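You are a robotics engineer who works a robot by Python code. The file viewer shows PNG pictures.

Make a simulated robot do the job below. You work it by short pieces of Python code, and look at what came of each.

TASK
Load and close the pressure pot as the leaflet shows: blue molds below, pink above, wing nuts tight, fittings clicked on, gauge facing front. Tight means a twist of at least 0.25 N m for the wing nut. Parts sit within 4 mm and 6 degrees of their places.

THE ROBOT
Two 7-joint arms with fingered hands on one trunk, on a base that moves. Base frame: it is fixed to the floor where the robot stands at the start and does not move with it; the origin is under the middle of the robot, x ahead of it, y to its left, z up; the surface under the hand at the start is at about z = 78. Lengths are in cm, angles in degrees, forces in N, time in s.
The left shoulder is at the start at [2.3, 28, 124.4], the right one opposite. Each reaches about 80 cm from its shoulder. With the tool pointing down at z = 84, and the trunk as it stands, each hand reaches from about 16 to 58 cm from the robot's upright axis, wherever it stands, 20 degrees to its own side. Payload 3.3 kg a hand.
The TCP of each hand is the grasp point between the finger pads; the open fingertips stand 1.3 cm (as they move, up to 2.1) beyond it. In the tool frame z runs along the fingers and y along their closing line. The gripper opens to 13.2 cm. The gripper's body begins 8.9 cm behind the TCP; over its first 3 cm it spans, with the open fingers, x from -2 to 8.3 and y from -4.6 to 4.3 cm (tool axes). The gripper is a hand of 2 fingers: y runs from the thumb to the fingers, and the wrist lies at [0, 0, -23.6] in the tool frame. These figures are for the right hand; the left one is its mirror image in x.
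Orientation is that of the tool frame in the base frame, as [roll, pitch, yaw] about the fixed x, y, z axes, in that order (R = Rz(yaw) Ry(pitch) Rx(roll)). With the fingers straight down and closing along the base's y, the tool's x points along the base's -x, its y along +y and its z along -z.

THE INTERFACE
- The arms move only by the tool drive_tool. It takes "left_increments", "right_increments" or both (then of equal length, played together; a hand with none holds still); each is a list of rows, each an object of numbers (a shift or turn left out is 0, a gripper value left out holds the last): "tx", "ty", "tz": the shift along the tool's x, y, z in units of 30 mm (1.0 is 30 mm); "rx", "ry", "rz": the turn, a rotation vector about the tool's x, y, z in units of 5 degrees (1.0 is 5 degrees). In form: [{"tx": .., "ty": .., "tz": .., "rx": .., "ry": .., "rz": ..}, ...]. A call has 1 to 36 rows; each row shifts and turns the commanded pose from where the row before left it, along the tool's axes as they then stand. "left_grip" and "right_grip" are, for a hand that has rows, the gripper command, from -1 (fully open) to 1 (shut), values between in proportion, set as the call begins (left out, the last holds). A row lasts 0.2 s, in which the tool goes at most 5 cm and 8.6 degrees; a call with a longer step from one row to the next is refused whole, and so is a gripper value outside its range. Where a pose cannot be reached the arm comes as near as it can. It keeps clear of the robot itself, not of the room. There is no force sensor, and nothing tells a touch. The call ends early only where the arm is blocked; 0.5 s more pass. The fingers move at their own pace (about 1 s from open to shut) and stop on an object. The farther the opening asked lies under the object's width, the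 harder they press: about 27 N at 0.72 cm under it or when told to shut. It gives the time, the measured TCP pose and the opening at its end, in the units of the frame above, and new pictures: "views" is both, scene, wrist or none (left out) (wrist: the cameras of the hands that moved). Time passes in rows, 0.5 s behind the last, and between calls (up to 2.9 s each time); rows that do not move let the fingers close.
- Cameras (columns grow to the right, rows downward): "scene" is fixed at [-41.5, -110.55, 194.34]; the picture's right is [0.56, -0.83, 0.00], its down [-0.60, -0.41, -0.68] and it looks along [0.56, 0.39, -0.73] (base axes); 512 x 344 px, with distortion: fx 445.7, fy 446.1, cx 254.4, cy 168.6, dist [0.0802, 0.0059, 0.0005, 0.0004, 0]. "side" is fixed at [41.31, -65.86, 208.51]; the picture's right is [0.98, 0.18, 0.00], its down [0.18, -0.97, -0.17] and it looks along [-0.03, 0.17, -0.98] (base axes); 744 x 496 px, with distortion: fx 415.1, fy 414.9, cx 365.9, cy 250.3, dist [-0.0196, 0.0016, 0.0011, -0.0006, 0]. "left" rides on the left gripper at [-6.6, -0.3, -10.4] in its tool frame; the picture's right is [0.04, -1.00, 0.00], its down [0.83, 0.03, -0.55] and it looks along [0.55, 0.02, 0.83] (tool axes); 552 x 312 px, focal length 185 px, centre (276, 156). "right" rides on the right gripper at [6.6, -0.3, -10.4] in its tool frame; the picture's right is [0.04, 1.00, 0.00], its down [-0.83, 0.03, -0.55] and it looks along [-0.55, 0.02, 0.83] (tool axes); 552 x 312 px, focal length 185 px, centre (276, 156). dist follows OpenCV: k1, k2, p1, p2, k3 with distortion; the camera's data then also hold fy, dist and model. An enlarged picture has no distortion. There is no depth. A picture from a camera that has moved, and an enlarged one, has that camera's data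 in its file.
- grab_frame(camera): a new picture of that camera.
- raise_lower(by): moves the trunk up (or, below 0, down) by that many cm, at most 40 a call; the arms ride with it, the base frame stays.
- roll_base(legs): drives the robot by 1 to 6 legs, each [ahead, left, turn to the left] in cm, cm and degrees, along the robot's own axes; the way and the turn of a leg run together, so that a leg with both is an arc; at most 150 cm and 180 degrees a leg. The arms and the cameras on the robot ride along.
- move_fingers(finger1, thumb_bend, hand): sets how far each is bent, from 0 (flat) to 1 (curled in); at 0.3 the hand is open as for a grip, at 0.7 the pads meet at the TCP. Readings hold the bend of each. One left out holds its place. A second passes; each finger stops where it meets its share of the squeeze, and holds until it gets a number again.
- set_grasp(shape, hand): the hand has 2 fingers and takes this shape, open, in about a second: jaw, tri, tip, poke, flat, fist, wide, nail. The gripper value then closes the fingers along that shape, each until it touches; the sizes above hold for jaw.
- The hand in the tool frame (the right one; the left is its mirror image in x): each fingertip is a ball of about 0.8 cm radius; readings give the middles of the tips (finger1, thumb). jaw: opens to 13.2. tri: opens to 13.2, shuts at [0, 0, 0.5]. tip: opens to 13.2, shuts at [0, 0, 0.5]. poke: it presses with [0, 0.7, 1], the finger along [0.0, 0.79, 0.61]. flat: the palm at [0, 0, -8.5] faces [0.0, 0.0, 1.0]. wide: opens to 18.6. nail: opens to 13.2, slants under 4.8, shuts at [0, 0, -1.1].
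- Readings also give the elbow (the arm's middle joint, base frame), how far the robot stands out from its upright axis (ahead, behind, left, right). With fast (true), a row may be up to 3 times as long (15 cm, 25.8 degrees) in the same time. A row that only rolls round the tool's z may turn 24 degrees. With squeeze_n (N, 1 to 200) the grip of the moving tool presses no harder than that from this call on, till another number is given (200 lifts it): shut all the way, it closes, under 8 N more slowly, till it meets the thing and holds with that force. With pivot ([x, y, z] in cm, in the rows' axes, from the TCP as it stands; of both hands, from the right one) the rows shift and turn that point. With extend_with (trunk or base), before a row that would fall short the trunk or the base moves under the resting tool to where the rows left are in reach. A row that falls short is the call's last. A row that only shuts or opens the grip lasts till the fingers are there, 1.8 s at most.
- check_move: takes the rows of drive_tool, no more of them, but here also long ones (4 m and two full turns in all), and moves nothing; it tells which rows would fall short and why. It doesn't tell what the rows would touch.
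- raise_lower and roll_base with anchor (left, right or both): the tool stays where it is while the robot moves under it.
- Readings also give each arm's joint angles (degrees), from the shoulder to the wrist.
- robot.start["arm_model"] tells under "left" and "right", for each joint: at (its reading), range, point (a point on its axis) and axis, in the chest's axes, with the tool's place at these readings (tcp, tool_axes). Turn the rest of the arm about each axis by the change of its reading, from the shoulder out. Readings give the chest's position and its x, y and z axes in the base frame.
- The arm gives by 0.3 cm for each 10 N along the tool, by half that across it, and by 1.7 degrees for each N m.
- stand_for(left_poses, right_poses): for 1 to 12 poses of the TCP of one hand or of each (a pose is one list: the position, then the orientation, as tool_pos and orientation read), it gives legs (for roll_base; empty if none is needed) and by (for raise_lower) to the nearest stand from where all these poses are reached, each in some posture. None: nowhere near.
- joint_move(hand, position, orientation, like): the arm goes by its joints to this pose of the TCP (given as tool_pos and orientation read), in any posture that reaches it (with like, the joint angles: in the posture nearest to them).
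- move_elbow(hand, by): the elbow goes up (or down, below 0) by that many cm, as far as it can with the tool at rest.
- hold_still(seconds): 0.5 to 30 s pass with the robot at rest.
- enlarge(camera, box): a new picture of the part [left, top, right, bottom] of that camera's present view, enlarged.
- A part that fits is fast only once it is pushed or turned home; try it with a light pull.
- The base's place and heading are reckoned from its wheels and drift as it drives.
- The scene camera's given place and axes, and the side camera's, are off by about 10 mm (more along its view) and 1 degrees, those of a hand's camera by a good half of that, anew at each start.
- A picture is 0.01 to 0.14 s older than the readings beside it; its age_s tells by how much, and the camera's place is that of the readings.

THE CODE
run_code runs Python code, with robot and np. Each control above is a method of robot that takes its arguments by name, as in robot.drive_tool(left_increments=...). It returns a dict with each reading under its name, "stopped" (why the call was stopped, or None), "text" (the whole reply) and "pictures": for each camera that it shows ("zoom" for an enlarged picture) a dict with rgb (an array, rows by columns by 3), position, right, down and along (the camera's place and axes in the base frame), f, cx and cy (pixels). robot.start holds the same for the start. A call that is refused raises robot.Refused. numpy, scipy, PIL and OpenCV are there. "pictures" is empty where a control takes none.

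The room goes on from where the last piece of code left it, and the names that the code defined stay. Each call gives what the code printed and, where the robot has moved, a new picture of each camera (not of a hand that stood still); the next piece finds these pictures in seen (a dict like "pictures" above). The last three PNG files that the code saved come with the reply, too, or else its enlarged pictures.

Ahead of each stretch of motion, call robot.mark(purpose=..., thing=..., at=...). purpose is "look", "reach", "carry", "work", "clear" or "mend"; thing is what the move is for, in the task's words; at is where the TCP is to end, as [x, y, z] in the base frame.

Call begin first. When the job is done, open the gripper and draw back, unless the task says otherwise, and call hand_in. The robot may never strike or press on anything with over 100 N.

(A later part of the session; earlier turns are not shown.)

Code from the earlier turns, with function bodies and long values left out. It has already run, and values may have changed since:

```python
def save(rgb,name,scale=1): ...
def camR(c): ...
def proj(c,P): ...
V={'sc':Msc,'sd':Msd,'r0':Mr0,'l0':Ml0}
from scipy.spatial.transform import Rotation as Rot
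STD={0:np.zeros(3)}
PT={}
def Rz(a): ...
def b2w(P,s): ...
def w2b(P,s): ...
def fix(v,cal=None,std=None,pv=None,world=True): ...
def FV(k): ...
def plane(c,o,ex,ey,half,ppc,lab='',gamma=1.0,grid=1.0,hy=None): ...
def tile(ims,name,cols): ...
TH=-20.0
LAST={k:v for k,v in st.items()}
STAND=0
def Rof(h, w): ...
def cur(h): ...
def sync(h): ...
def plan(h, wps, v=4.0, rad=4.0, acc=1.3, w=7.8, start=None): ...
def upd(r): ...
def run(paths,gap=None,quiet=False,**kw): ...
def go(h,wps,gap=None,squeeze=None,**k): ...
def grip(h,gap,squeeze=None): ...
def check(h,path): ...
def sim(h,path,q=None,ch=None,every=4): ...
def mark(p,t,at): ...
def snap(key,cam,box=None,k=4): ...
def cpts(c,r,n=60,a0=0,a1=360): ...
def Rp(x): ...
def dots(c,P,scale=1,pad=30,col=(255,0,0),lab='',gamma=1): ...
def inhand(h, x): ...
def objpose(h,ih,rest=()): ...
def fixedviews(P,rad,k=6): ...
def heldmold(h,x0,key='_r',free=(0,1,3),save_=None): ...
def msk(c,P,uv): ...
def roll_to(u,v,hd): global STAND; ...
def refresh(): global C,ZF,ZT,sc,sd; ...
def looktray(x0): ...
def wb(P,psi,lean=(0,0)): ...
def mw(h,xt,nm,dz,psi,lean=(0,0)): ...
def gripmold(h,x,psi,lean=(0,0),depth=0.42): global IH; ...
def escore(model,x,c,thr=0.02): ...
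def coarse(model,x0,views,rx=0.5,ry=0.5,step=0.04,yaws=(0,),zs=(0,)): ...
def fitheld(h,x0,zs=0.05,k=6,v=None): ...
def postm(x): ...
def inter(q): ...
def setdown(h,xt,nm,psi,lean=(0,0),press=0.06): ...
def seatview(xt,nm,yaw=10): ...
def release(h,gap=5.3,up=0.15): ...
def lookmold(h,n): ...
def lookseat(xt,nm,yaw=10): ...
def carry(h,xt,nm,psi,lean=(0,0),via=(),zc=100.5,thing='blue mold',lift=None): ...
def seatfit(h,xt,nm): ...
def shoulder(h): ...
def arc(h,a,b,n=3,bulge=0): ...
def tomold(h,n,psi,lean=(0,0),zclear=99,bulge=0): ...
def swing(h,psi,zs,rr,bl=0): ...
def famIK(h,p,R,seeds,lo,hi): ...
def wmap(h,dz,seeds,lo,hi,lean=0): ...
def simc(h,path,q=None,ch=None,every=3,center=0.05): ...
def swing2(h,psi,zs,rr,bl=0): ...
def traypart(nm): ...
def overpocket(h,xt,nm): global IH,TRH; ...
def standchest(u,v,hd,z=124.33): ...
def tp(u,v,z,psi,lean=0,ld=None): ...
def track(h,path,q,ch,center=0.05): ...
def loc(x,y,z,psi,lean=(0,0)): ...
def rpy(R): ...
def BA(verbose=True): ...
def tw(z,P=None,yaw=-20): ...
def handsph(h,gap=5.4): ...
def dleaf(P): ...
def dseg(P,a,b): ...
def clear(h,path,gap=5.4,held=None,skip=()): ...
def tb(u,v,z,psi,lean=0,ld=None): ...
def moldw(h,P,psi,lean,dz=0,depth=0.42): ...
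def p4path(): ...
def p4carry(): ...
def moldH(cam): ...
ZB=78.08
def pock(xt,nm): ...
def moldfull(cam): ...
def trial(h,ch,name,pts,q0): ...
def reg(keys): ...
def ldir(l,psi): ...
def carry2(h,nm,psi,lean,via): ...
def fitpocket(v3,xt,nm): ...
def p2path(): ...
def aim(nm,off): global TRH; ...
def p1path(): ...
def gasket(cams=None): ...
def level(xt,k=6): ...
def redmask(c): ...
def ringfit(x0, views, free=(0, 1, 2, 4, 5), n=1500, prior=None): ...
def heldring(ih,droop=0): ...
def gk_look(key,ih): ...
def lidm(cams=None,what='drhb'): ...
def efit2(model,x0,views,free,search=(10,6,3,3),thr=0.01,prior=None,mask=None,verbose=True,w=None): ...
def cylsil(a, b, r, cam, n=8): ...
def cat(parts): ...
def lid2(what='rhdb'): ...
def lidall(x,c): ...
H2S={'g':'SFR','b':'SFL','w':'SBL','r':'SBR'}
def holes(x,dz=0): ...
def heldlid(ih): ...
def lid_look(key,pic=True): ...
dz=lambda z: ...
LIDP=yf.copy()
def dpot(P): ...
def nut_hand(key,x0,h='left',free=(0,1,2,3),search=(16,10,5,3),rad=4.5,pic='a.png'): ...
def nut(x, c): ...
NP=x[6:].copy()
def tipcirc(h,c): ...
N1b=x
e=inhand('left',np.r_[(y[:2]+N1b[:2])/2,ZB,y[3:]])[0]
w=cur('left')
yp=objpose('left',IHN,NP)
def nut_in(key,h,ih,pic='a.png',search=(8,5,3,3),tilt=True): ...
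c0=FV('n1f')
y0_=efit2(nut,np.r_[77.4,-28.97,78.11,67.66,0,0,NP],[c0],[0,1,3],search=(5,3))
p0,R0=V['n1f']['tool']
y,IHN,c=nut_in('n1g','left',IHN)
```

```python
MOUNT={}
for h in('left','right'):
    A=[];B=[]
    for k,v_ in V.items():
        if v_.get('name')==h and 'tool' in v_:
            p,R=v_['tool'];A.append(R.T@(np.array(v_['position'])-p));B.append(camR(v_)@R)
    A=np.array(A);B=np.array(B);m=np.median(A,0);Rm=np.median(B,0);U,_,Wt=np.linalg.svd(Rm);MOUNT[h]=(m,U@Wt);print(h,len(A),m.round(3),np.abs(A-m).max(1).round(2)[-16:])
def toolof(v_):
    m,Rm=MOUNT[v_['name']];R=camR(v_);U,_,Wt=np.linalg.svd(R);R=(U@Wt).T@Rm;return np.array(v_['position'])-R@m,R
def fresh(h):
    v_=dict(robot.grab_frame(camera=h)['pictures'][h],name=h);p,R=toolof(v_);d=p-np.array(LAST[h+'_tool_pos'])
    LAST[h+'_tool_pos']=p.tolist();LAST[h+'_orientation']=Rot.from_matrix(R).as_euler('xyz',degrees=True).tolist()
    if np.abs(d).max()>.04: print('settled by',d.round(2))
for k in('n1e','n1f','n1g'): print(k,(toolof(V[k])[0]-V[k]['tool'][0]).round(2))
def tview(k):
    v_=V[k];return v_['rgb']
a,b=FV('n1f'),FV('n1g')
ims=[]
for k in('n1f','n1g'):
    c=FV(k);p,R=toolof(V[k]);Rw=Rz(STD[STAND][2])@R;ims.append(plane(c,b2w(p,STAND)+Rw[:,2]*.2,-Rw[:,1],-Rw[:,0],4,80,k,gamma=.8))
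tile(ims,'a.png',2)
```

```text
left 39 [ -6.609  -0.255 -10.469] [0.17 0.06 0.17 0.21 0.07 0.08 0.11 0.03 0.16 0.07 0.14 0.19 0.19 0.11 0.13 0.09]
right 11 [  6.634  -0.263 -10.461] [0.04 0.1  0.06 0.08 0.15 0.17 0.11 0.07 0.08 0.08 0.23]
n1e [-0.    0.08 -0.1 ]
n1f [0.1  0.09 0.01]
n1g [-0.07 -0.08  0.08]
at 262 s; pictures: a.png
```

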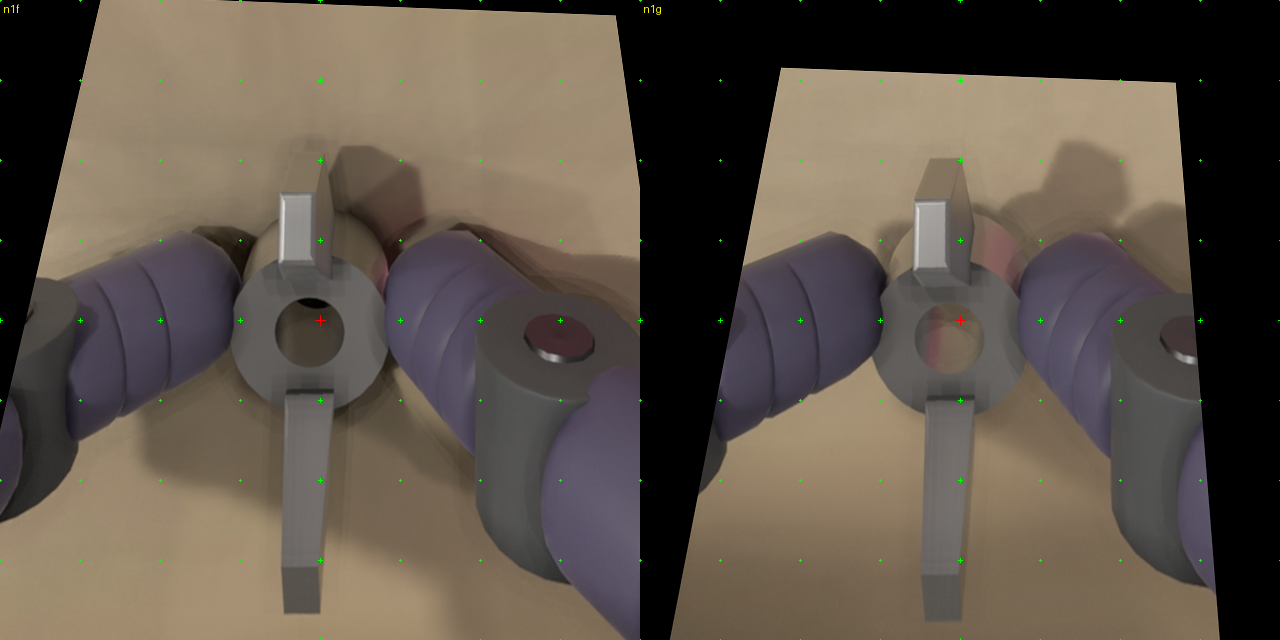

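```python
def remount(k,tool=None):   # camera pose from the tool reading and the fixed mount
    v_=V[k];m,Rm=MOUNT[v_['name']];p,R=tool or v_['tool'];Rc=Rm@R.T;v_.update(position=p+R@m,right=Rc[0],down=Rc[1],along=Rc[2])
_snap0=globals().get('_snap0',snap)
def snap(key,cam,box=None,k=4):
    c=_snap0(key,cam,box,k)
    if cam in('left','right'): remount(key);c=fix(V[key])
    return c
def tcam(k):   # the camera in a frame fixed to the tool, z up, x away from the camera's side
    v_=dict(V[k]);h=v_['name'];m,Rm=MOUNT[h];F=np.diag([1.,-1,-1]) if h=='left' else np.diag([-1.,1,-1]);Rc=Rm@F.T
    v_.update(position=F@m,right=Rc[0],down=Rc[1],along=Rc[2]);return fix(v_,world=False),F
def nut_t(k,x0=None,free=(0,1,2,3,4,5),lab=''):
    c,F=tcam(k);x=np.r_[0,0,-1.4,0,0,0,NP] if x0 is None else x0.copy()
    x=coarse(lambda q:nut(q,c),x,[c],rx=.32,ry=.2,step=.04)
    x=efit2(nut,x,[c],list(free),search=(8,5,3,3),prior={2:.15,4:3,5:3},thr=.006,verbose=False,mask=lambda c,P,uv:abs(P[:,1]-x[1])<0.8)
    print(k,'in hand',x[:6].round(2));return x,(F.T@x[:3],F.T@Rp(x)),dots(c,nut(x,c)[0],650,pad=100,gamma=.8,lab=k)
ims=[]
for k in('n1b','n1e','n1f','n1g'):
    x,ih,im=nut_t(k);ims.append(im)
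r=robot.hold_still(seconds=2);upd(r);print(LAST['left_fingertips'],LAST['left_finger_gap'])
snap('n1h','left',[225,105,315,215],6);x,ih,im=nut_t('n1h',x);ims.append(im);tile(ims[-3:],'a.png',3)
```

```text
n1b in hand [-0.28  0.12 -1.53 -0.01  0.19 -0.14]
n1e in hand [ 0.13  0.   -1.47  0.62  0.06 -0.2 ]
n1f in hand [ 0.14 -0.13 -1.39  0.63  0.04 -0.41]
n1g in hand [ 0.21 -0.12 -1.38  0.49  0.   -0.38]
[[0.05, 1.68, 0.52], [0.0, -1.49, 0.55]] 1.53
n1h in hand [ 0.21 -0.12 -1.37  0.49  0.01 -0.43]
at 264 s; pictures: scene, side, a.png
```

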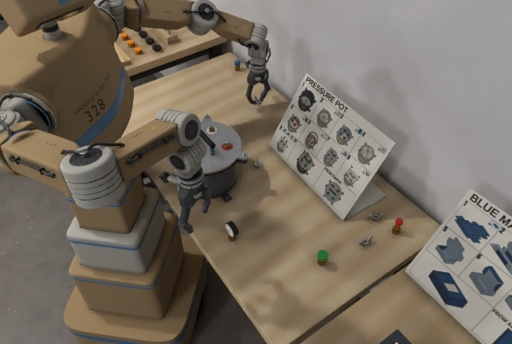

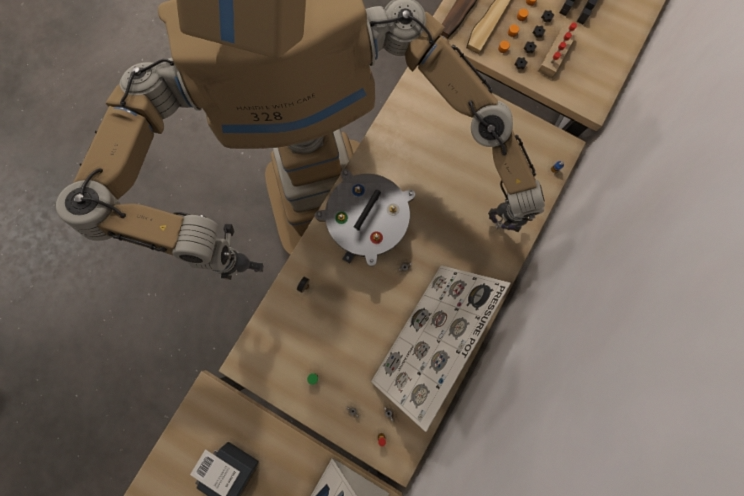

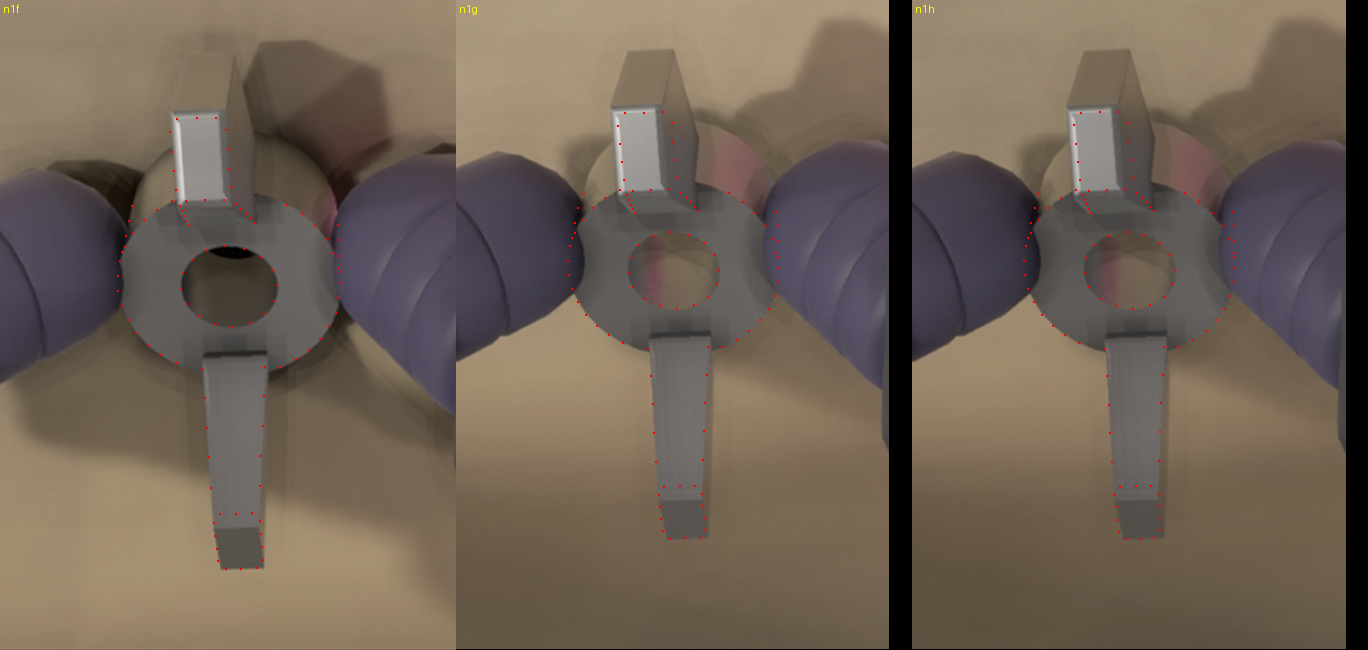

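```python
IHN=ih;XN=x
def nutpose(h,ih,stud,dzz,psi_w):   # tool waypoint (vertical) with the nut's bottom dzz above the stud's top
    R=Rof(h,[psi_w-STD[STAND][2],0,0]);return np.r_[w2b(PT[stud]+[0,0,dzz],STAND)-R@ih[0],psi_w-STD[STAND][2],0,0]
sync('left');wt=nutpose('left',IHN,'SBL',0.45,210+TH);print(wt.round(2))
w=cur('left')
pa=plan('left',[tb(33,20,87,100),tb(22,16,97,150),np.r_[(wt+[2,0.3,2.2,0,0,0])[:3],wt[3]-8,0,0],(wt,1.0)],v=3.5,rad=3)
r=check('left',pa);clear('left',pa[2:-2],gap=1.6,held=np.array([[0,0,0.5,1.0]]));q=sim('left',pa,every=4)
assert 'every row' in r['text']
run({'left':pa})
snap('n1i','left',None,4);x,IHN,im=nut_t('n1i',XN);save(V['n1i']['rgb'],'b.png',0.6)
yp=objpose('left',IHN,NP);print('nut-stud',(yp[:3]-PT['SBL']).round(2),yp[3:6].round(1))
sc,sd=fixedviews(PT['SBL']+[0,0,.5],4,6)
tile([dots(v_,np.vstack([nut(yp,v_)[0],cpts(PT['SBL'],.3,8)[0]]),700,pad=40,gamma=.7) for v_ in(sc,sd)],'a.png',2)
```

```text
[ 46.26 -28.17  96.41 189.46   0.     0.  ]
check 20 every row is in reach
left fingertips at the last pose, as now bent (base frame): [[46.6, -29.9, 96.0], [46.0, -26.7, 96.0]]
clear {'pot': (1.1, 18, [9.0, 12.0, 97.0])}
0 [ 76.1 -29.   82.5  68.3  -0.2  -0.4] [  78.   37. -120.   34.  -58.   23.  -41.] 0.01 elbow [ 61. -16. 121.]
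4 [ 69.5 -28.8  90.   94.7   0.    0. ] [  85.   54. -100.   75.  -76.    1.    1.] 0.0 elbow [ 65. -10. 126.]
8 [ 62.4 -28.7  96.1 125.    0.    0. ] [  97.   55. -103.   99.  -82.    2.   53.] 0.0 elbow [ 65.  -9. 129.]
12 [ 54.8 -28.3  97.8 155.3   0.    0. ] [  99.   51. -101.  116.  -84.    3.  105.] 0.0 elbow [ 65. -11. 130.]
16 [ 47.9 -27.9  98.1 182.9   0.    0. ] [ 99.  43. -99. 128. -84.   3. 152.] 0.0 elbow [ 63. -15. 131.]
19 [ 46.3 -28.2  96.4 189.5   0.    0. ] [  96.   39. -100.  127.  -82.   -0.  162.] 0.01 elbow [ 62. -17. 130.]
left t 268.4 meas [ 46.13 -28.11  96.53 189.5    0.08   0.12] err [-0.13  0.06  0.12  0.04  0.08  0.12] gap 1.5 q [107.7, 37.1, -115.6, 129.5, -69.7, 0.9, 163.6] elb [61.26, -16.67, 134.13]
n1i in hand [ 0.32 -0.12 -1.43  1.47 -0.07 -0.14]
nut-stud [-0.02  0.07  0.51] [11.5  0.  -0. ]
at 268 s; pictures: scene, left, side, b.png, a.png
```

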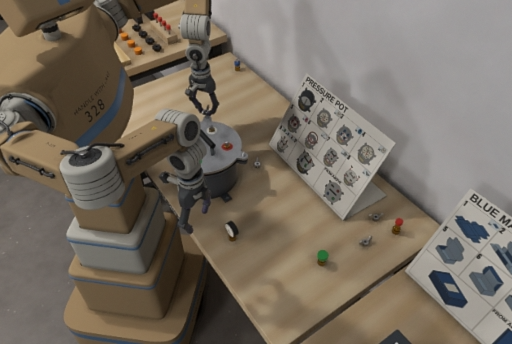

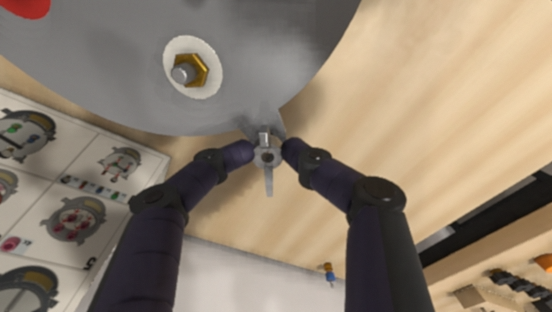

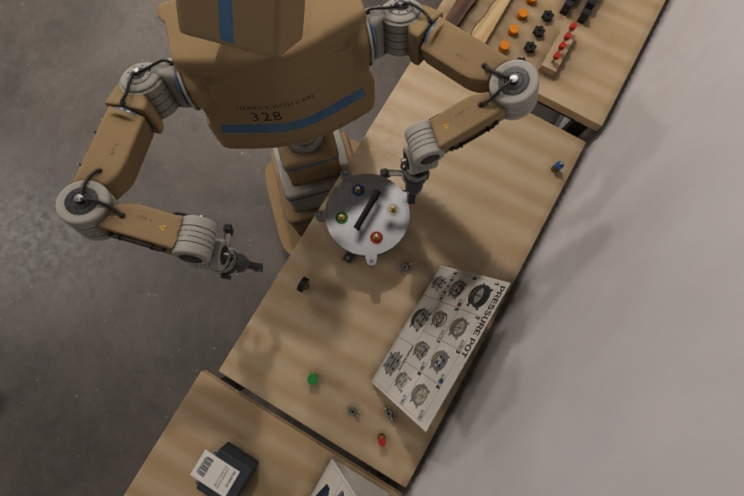

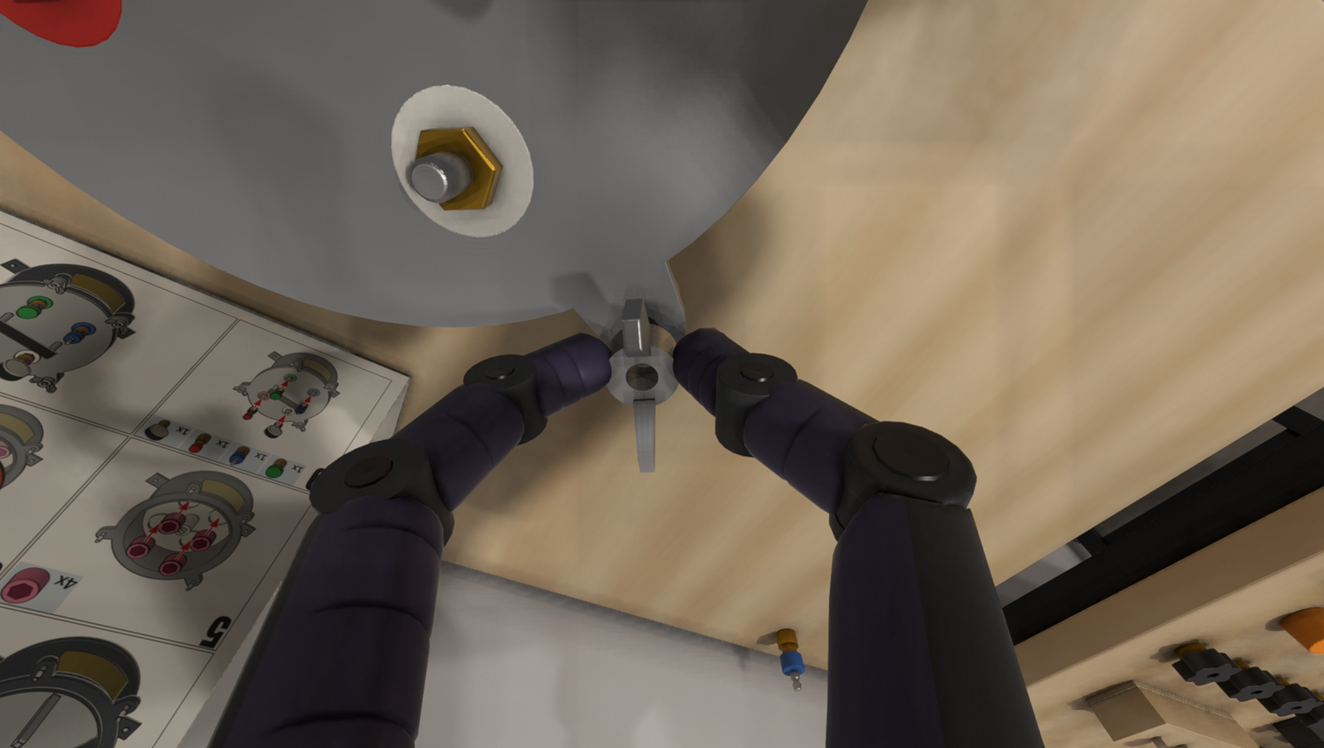

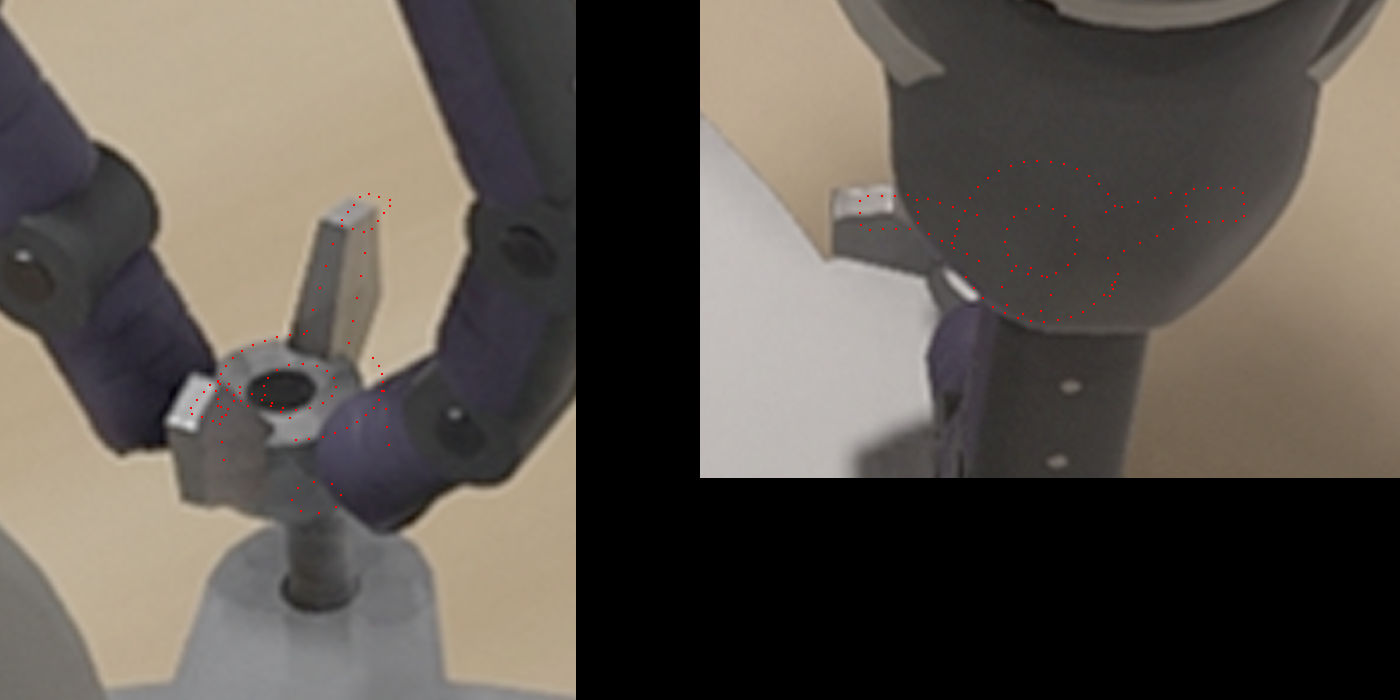

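```python
snap('n1j','left',[225,105,315,215],6);x,IHN,im=nut_t('n1j',XN);yp=objpose('left',IHN,NP)
c=FV('n1i');yl=efit2(lid2('rd'),LIDP,[c],[0,1,2,3],search=(20,10,5,3));print('lid in hand cam',(yl-LIDP)[:4].round(2));st_h=holes(yl)[2]-holes(LIDP)[2];print('stud shift',st_h.round(2))
print('differential nut-stud',(yp[:3]-PT['SBL']-st_h).round(2))
y1=coarse(lambda q:nut(q,sc),yp,[sc],rx=.4,ry=.4,step=.05);y1=efit2(nut,y1,[sc],[0,1,3],search=(5,3,3));print('scene',(y1[:3]-PT['SBL']).round(2),y1[3].round(1))
y2=efit2(nut,y1,[sc,sd],[0,1,2,3],search=(4,3,3),mask=lambda c,P,uv:np.ones(len(P),bool) if c is sc else P[:,0]<y1[0]-1.5);print('both',(y2[:3]-PT['SBL']).round(2),y2[3].round(1))
tile([dots(v_,np.vstack([nut(y2,v_)[0],cpts(PT['SBL'],.3,8)[0]]),600,pad=40,gamma=.7) for v_ in(sc,sd)]+[im],'a.png',3)
dots(c,lid2('rd')(yl,c)[0][proj(c,lid2('rd')(yl,c)[0])[:,1]>0],1300,gamma=.8).save('b.png')
```

```text
n1j in hand [ 0.31 -0.11 -1.42  1.47 -0.13 -0.38]
efit n [68] med 0.31 inl 0.79
lid in hand cam [ 0.3   0.01 -0.13  0.14]
stud shift [ 0.29  0.04 -0.13]
differential nut-stud [-0.31  0.04  0.65]
efit n [98] med 0.57 inl 0.66
scene [-0.23  0.23  0.52] 10.7
efit n [98, 14] med 0.52 inl 0.68
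both [-0.31  0.16  0.61] 11.0
at 268 s; pictures: a.png, b.png
```

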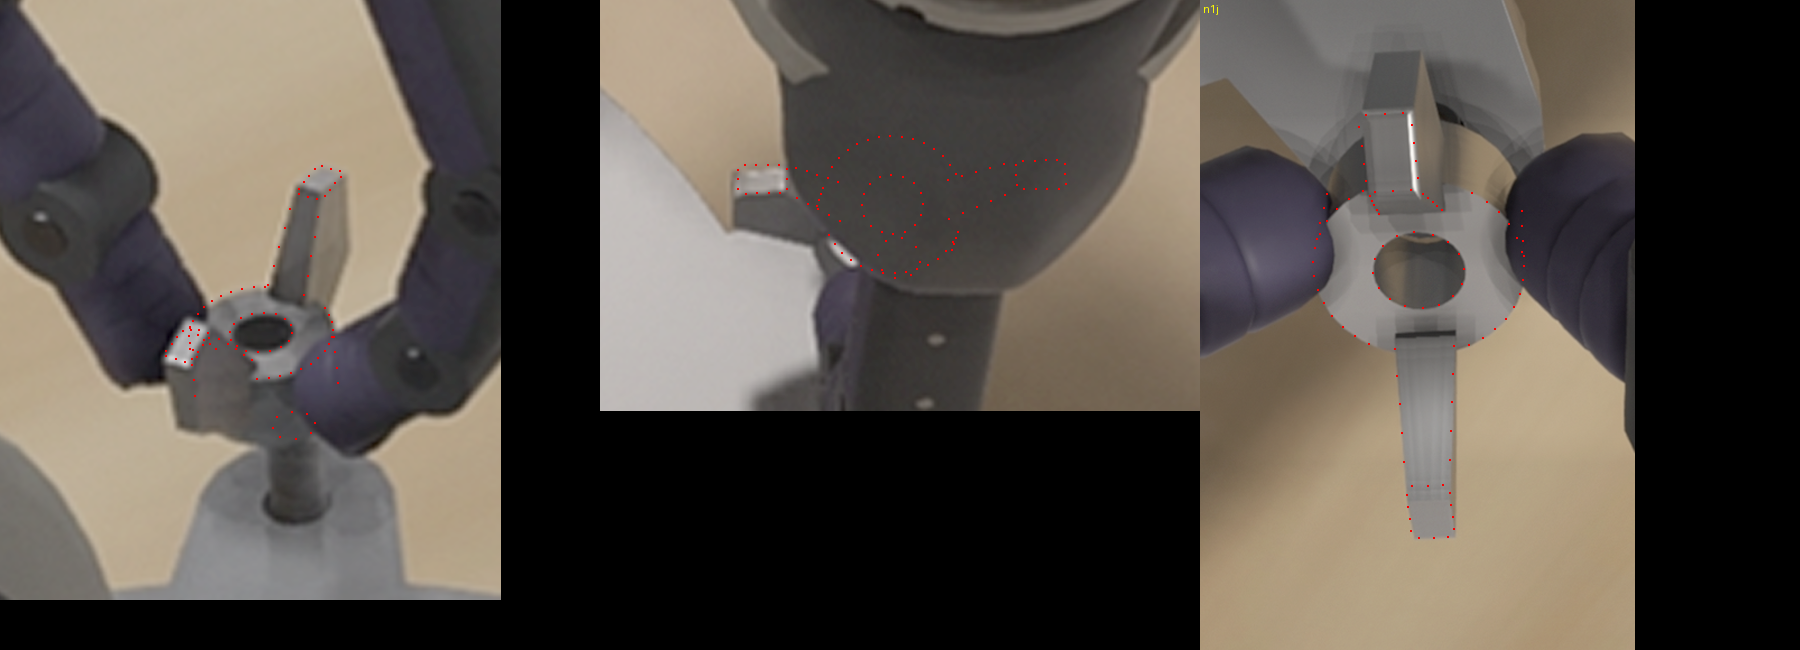

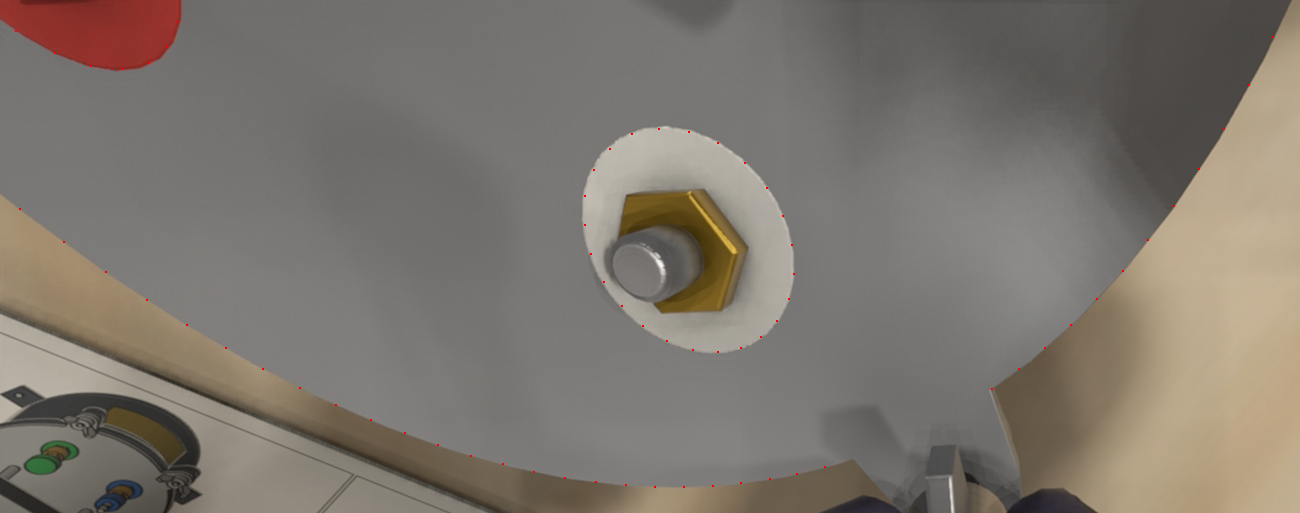

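```python
def nutstud(key,h,stud,x0,pic=True,fixed=True):
    global XN,IHN
    snap(key,h,None,4);snap(key+'z',h,[225,105,315,215],6);XN,IHN,im=nut_t(key+'z',x0);yp=objpose(h,IHN,NP)
    c=FV(key);yl=efit2(lid2('rd'),LIDP,[c],[0,1,2,3],search=(20,10,5,3),verbose=False,prior={3:.3});i=list(H2S.values()).index(stud);sh=holes(yl)[i]-holes(LIDP)[i]
    d=yp[:3]-PT[stud]-sh;print('stud shift',sh.round(2),'nut-stud',d.round(2),'yaw',yp[3].round(1),'tilt',yp[4:6].round(1))
    ims=[im]
    if fixed:
        sc,sd=fixedviews(PT[stud]+[0,0,.3],4,6);y=yp.copy();y[:3]=PT[stud]+d
        ims+=[dots(v_,np.vstack([nut(y,v_)[0],cpts(PT[stud],.3,8)[0]]),600,pad=40,gamma=.7) for v_ in(sc,sd)]
    if pic: tile(ims,'a.png',3)
    return d
w=cur('left');run({'left':np.array([w+[.2,-.06,-.2,0,0,0],w+[.31,-.09,-.42,0,0,0]])})
d=nutstud('n1k','left','SBL',x)
```

```text
left t 269.9 meas [ 46.58 -28.36  96.12 189.5    0.08   0.12] err [ 0.01 -0.1   0.13  0.04  0.08  0.12] gap 1.5 q [106.9, 37.8, -116.2, 128.2, -69.4, 0.3, 161.5] elb [61.27, -16.47, 133.71]
n1kz in hand [ 0.32 -0.11 -1.42  1.4  -0.19 -0.42]
stud shift [ 0.14 -0.05 -0.01] nut-stud [ 0.3  -0.11  0.11] yaw 11.4 tilt [-0.  -0.3]
at 270 s; pictures: scene, left, side, a.png
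```

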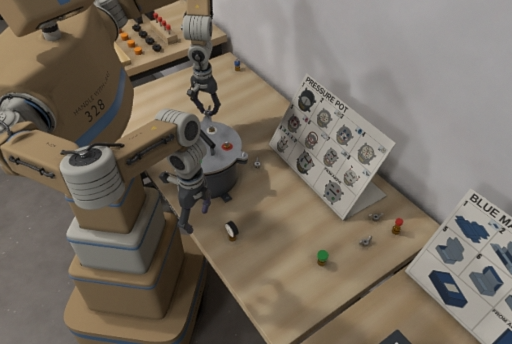

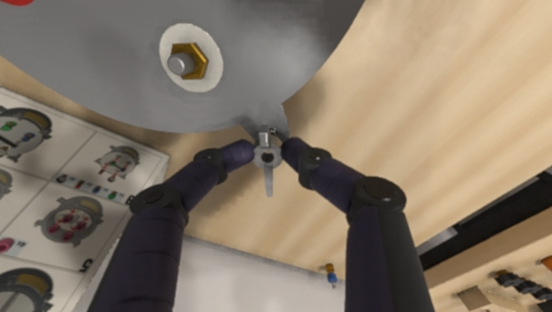

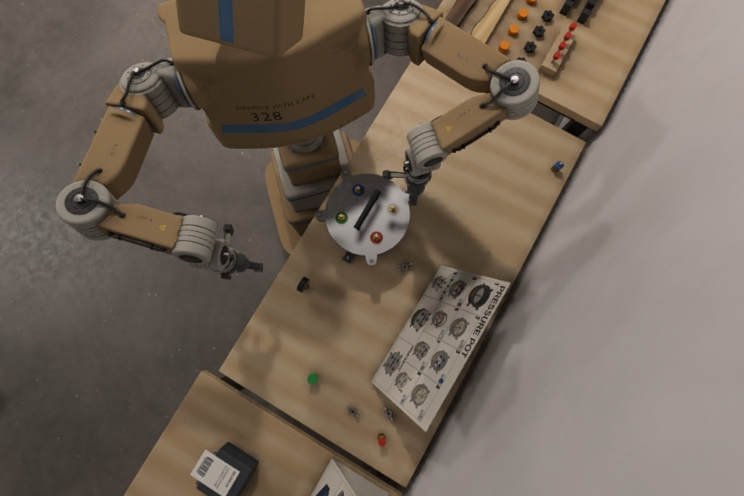

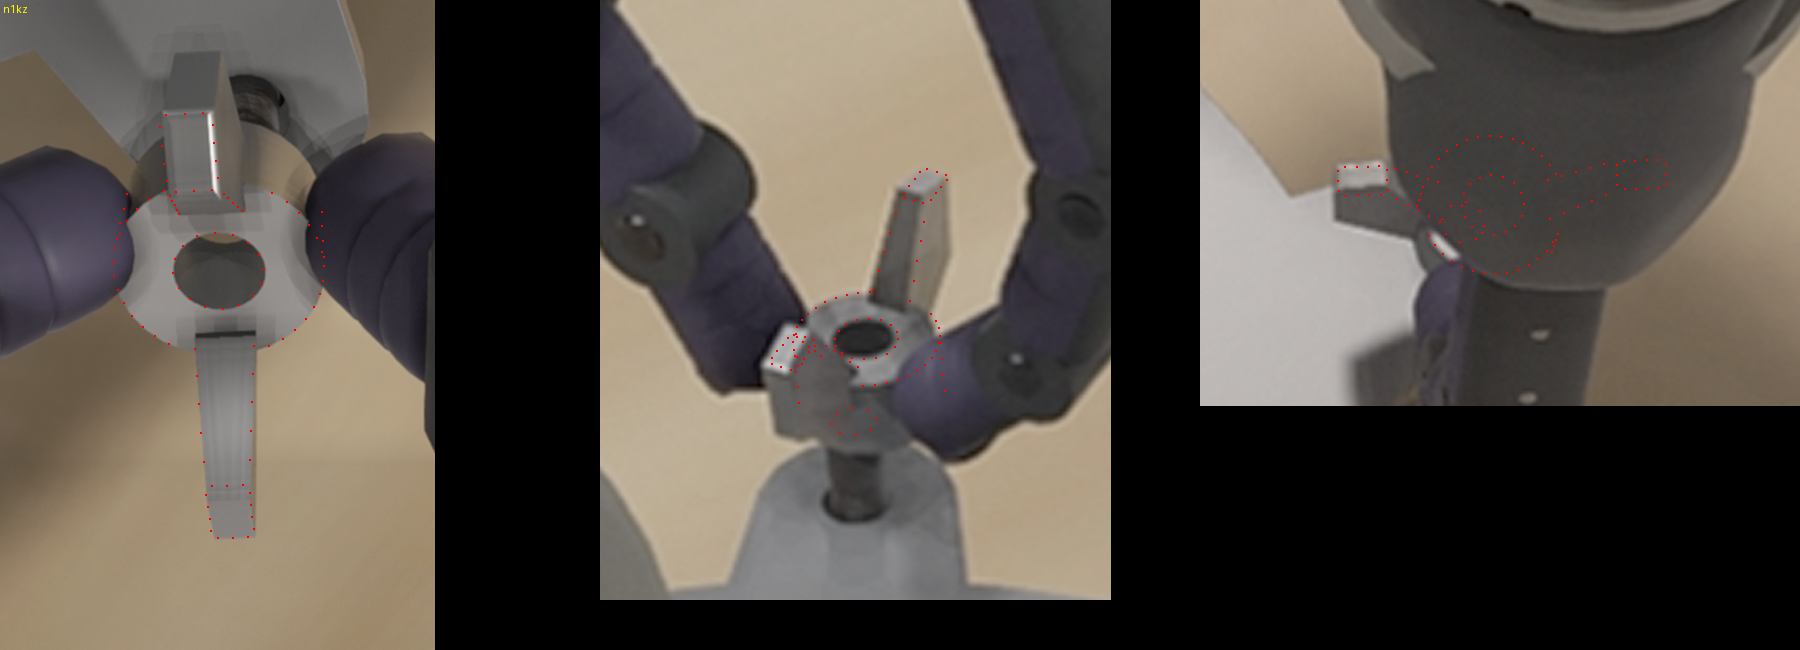

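```python
w=cur('left');run({'left':np.array([w+[-.27,.08,0,0,0,0]])})
d=nutstud('n1l','left','SBL',XN)
```

```text
left t 270.4 meas [ 46.29 -28.33  96.05 189.5    0.07   0.21] err [-0.01 -0.15  0.06  0.04  0.07  0.21] gap 1.5 q [106.9, 37.6, -116.0, 128.8, -69.5, 0.1, 162.4] elb [61.34, -16.54, 134.0]
n1lz in hand [ 0.31 -0.11 -1.41  1.32 -0.14 -0.29]
stud shift [ 0.1  -0.17 -0.11] nut-stud [0.04 0.02 0.16] yaw 11.4 tilt [-0.  -0.1]
at 270 s; pictures: scene, side, a.png
```

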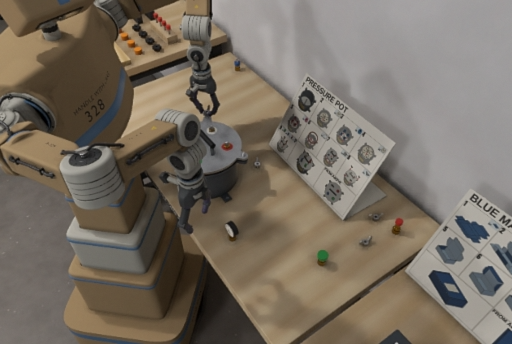

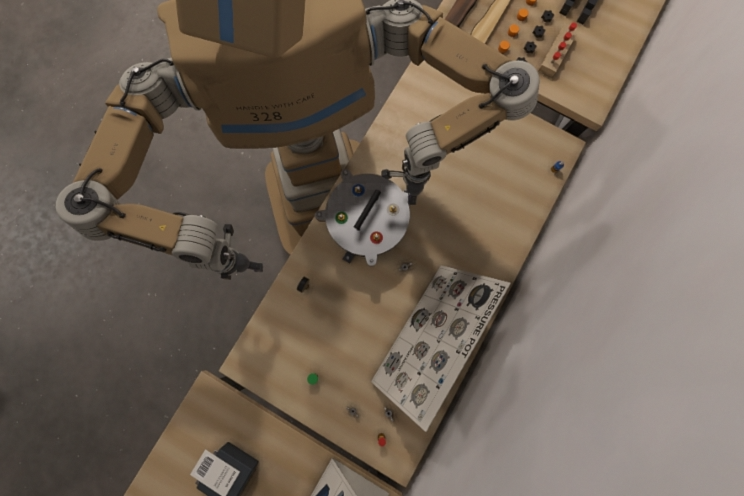

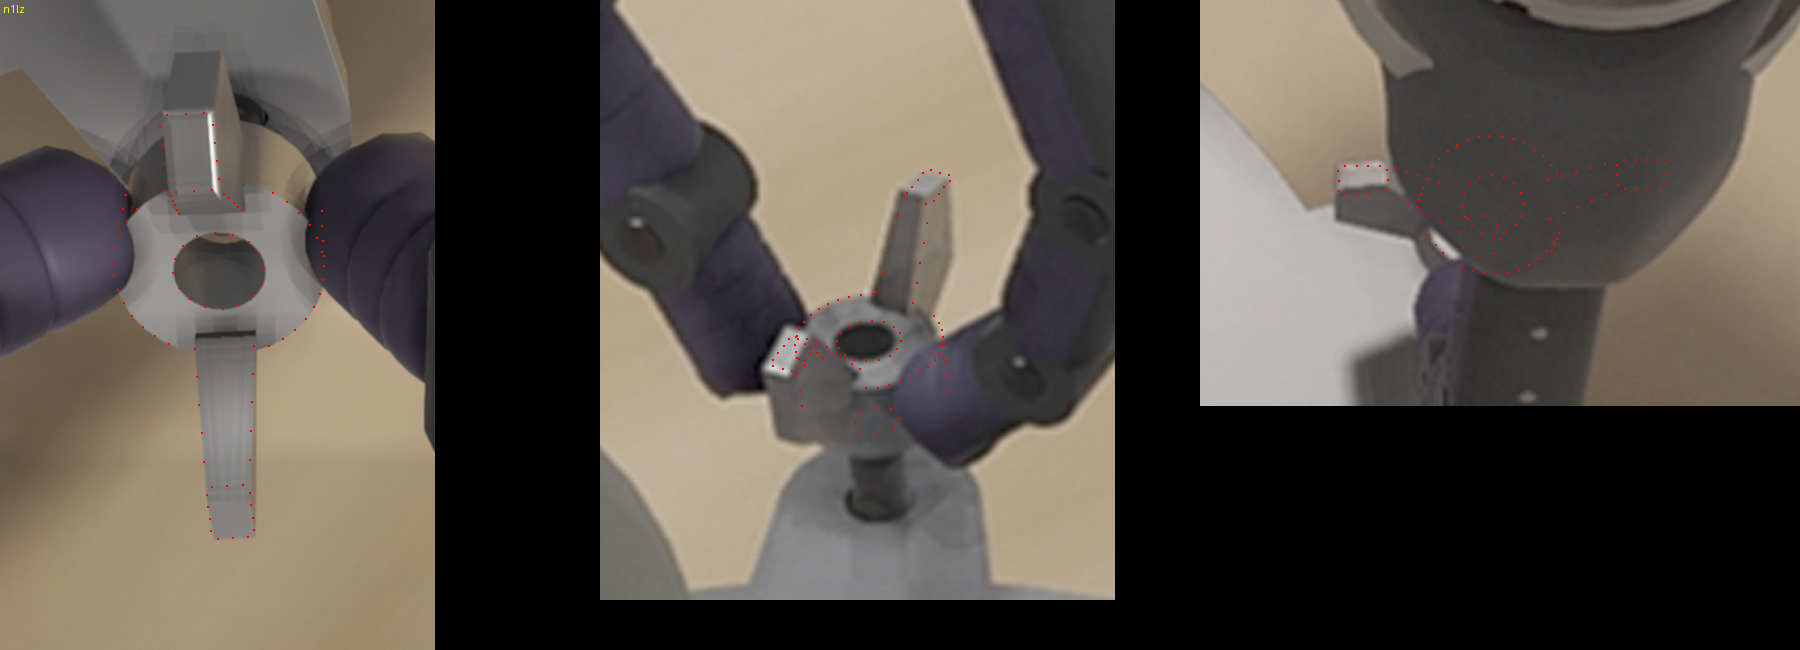

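```python
mark('work','wing nut',cur('left')+dz(-1.5))
w=cur('left');run({'left':np.array([w+dz(-.15),w+dz(-.3),w+dz(-.45)])});print(LAST['left_fingertips'])
d=nutstud('n1m','left','SBL',XN)
```

```text
left t 271.3 meas [ 46.38 -28.29  95.55 189.5    0.08   0.12] err [ 0.08 -0.11  0.01  0.04  0.08  0.12] gap 1.5 q [106.1, 37.4, -116.3, 128.2, -69.2, -0.6, 161.9] elb [61.35, -16.92, 133.63]
[[-0.01, 1.61, 0.48], [0.0, -1.49, 0.55]]
n1mz in hand [ 0.32 -0.11 -1.42  1.39 -0.19 -0.32]
stud shift [ 0.15 -0.06 -0.1 ] nut-stud [ 0.08 -0.03 -0.37] yaw 11.4 tilt [-0.1 -0.2]
at 271 s; pictures: scene, left, side, a.png
```

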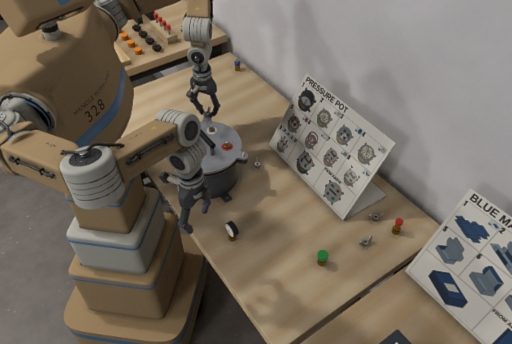

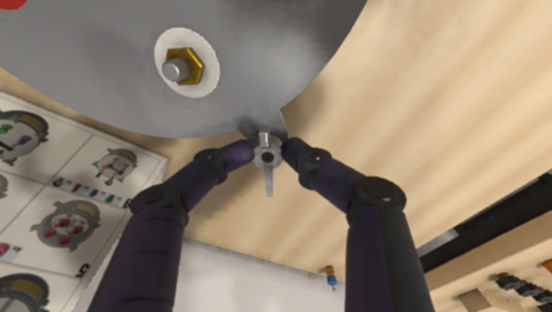

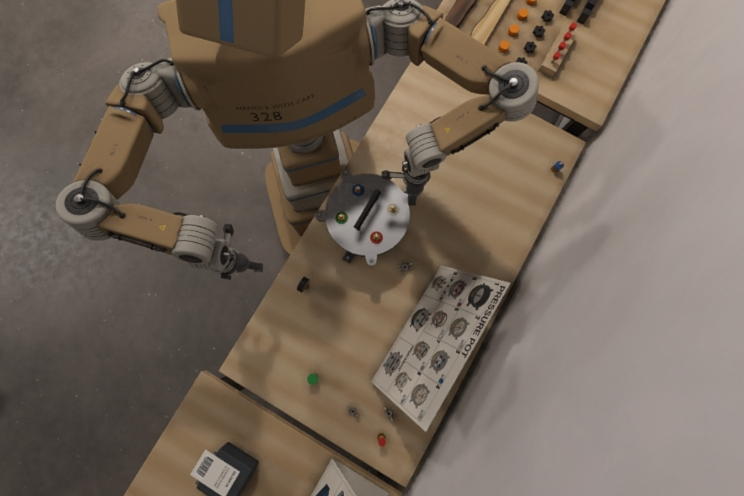

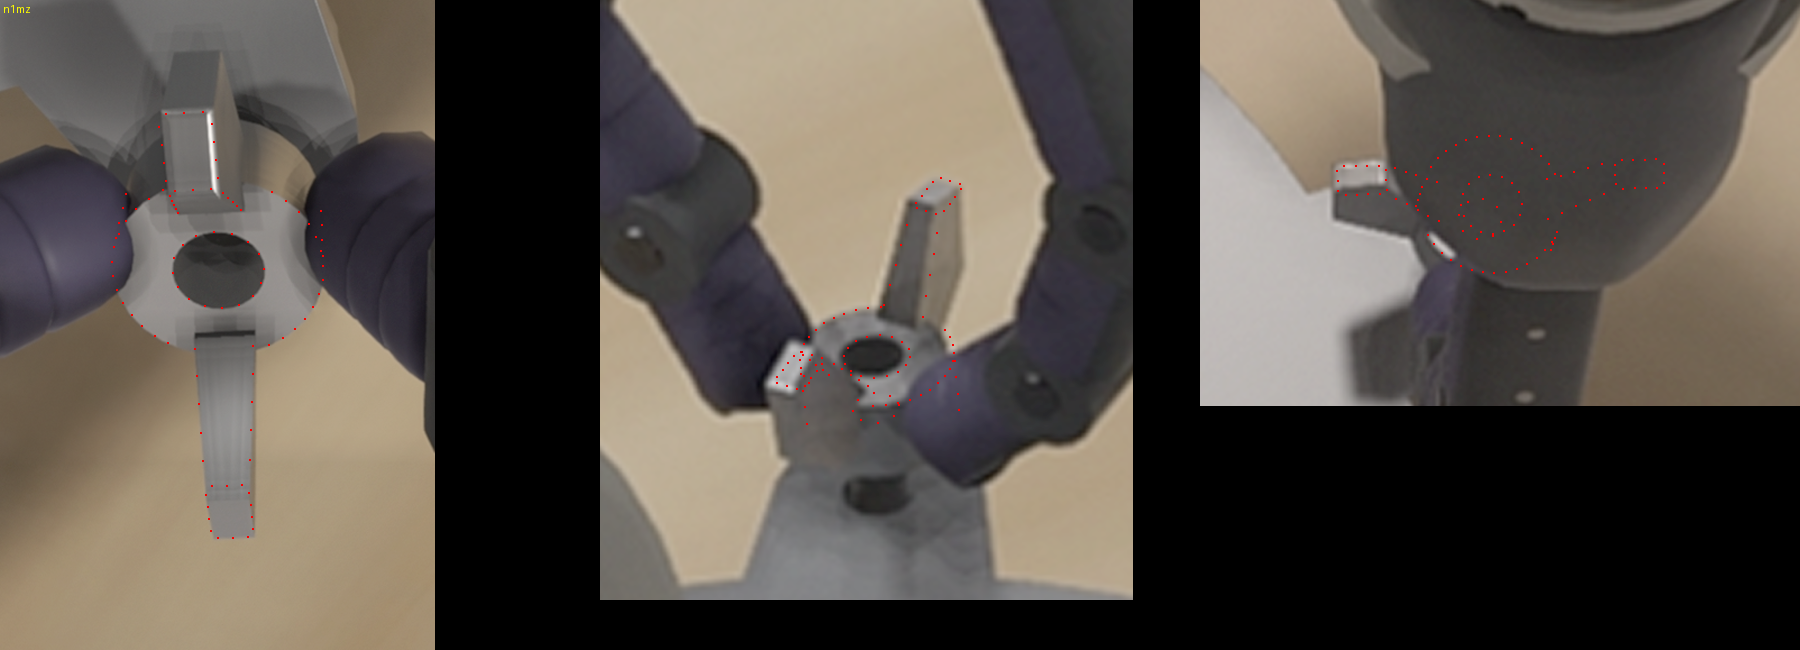

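```python
w=cur('left');run({'left':np.array([w+dz(-.15),w+dz(-.3),w+dz(-.42)])});print(LAST['left_fingertips'])
d=nutstud('n1n','left','SBL',XN)
```

```text
left t 272.2 meas [ 46.3  -28.18  95.28 189.5    0.07   0.21] err [ 0.   -0.    0.16  0.04  0.07  0.21] gap 1.5 q [105.4, 37.3, -116.5, 128.0, -69.0, -1.4, 161.7] elb [61.17, -16.88, 133.27]
[[-0.01, 1.61, 0.48], [0.0, -1.49, 0.55]]
n1nz in hand [ 0.32 -0.11 -1.42  1.34 -0.07 -0.32]
stud shift [0.09 0.02 0.05] nut-stud [ 0.06 -0.01 -0.78] yaw 11.4 tilt [ 0.  -0.1]
at 272 s; pictures: scene, left, side, a.png
```

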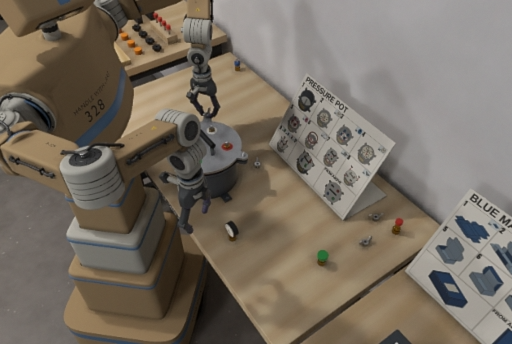

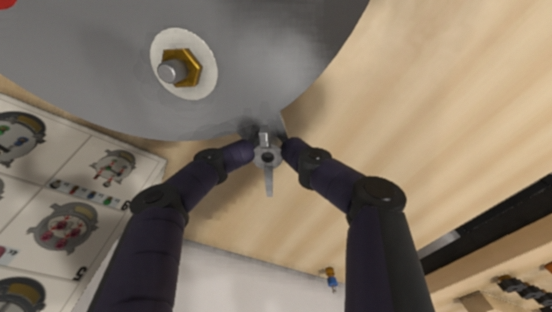

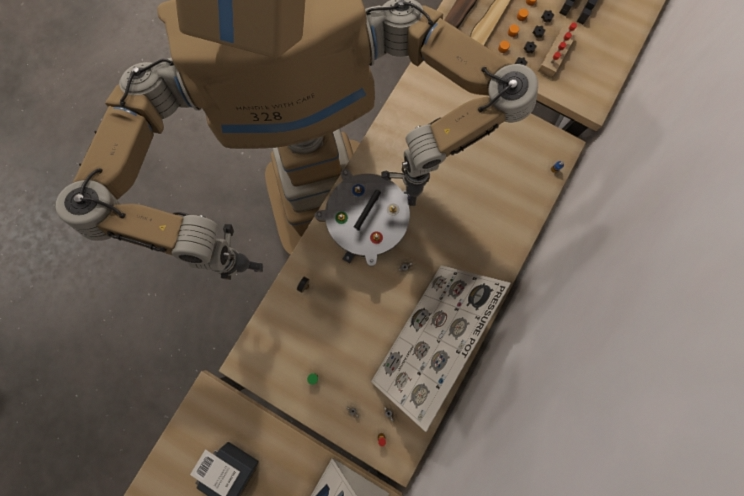

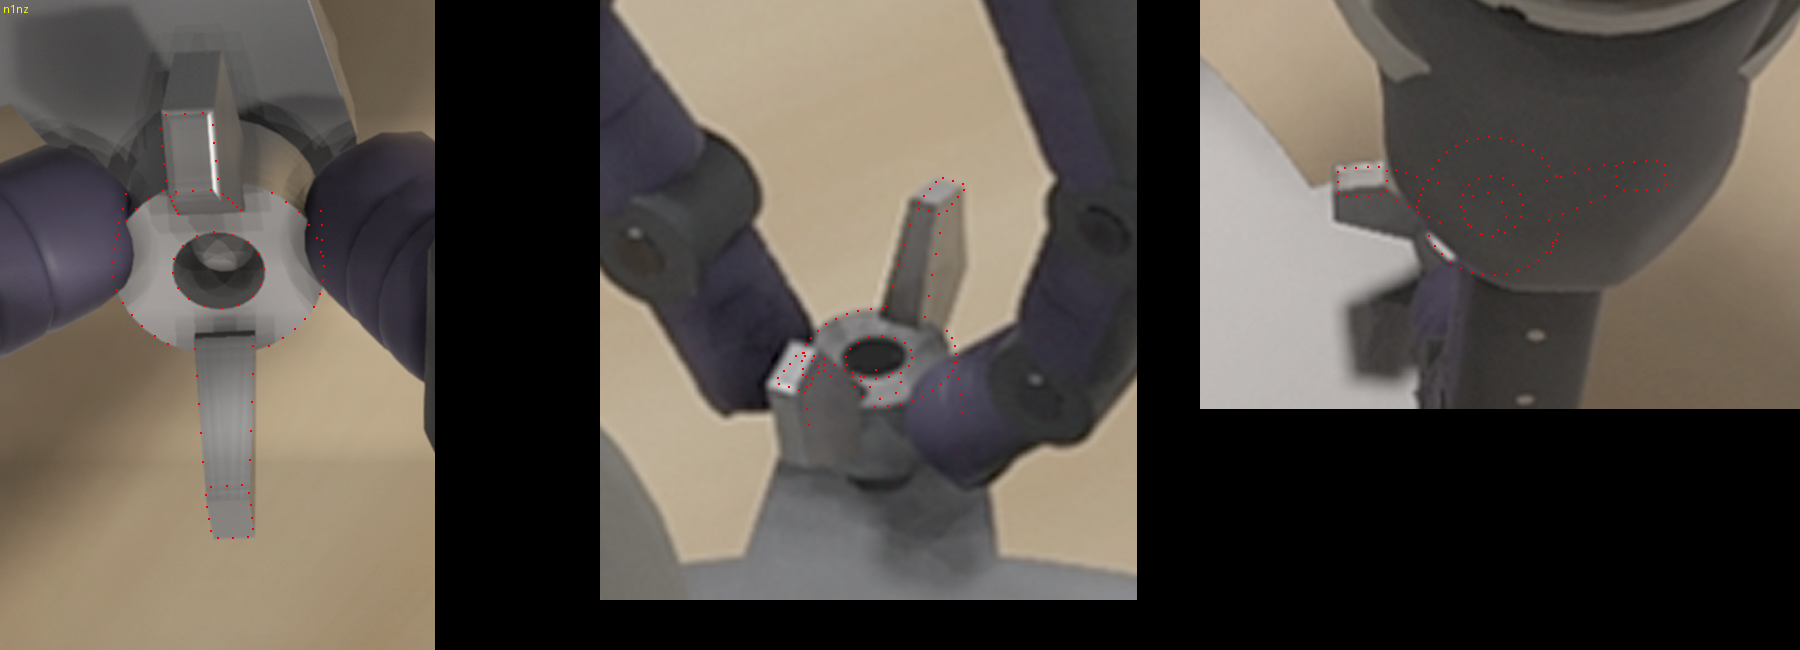

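```python
w=cur('left');run({'left':np.array([w+dz(-.15),w+dz(-.3),w+dz(-.42)])});print(LAST['left_fingertips'])
d=nutstud('n1o','left','SBL',XN)
```

```text
left t 273.1 meas [ 46.26 -28.22  94.9  189.5    0.07   0.21] err [-0.04 -0.04  0.2   0.04  0.07  0.21] gap 1.59 q [104.8, 37.2, -116.7, 127.5, -68.8, -2.0, 161.4] elb [61.46, -16.71, 133.03]
[[-0.01, 1.46, 0.48], [0.0, -1.49, 0.55]]
n1oz in hand [ 0.34 -0.06 -1.23  1.24 -0.29 -0.62]
stud shift [ 0.08  0.01 -0.  ] nut-stud [ 0.04  0.02 -0.92] yaw 11.3 tilt [-0.1 -0.4]
at 273 s; pictures: scene, left, side, a.png
```

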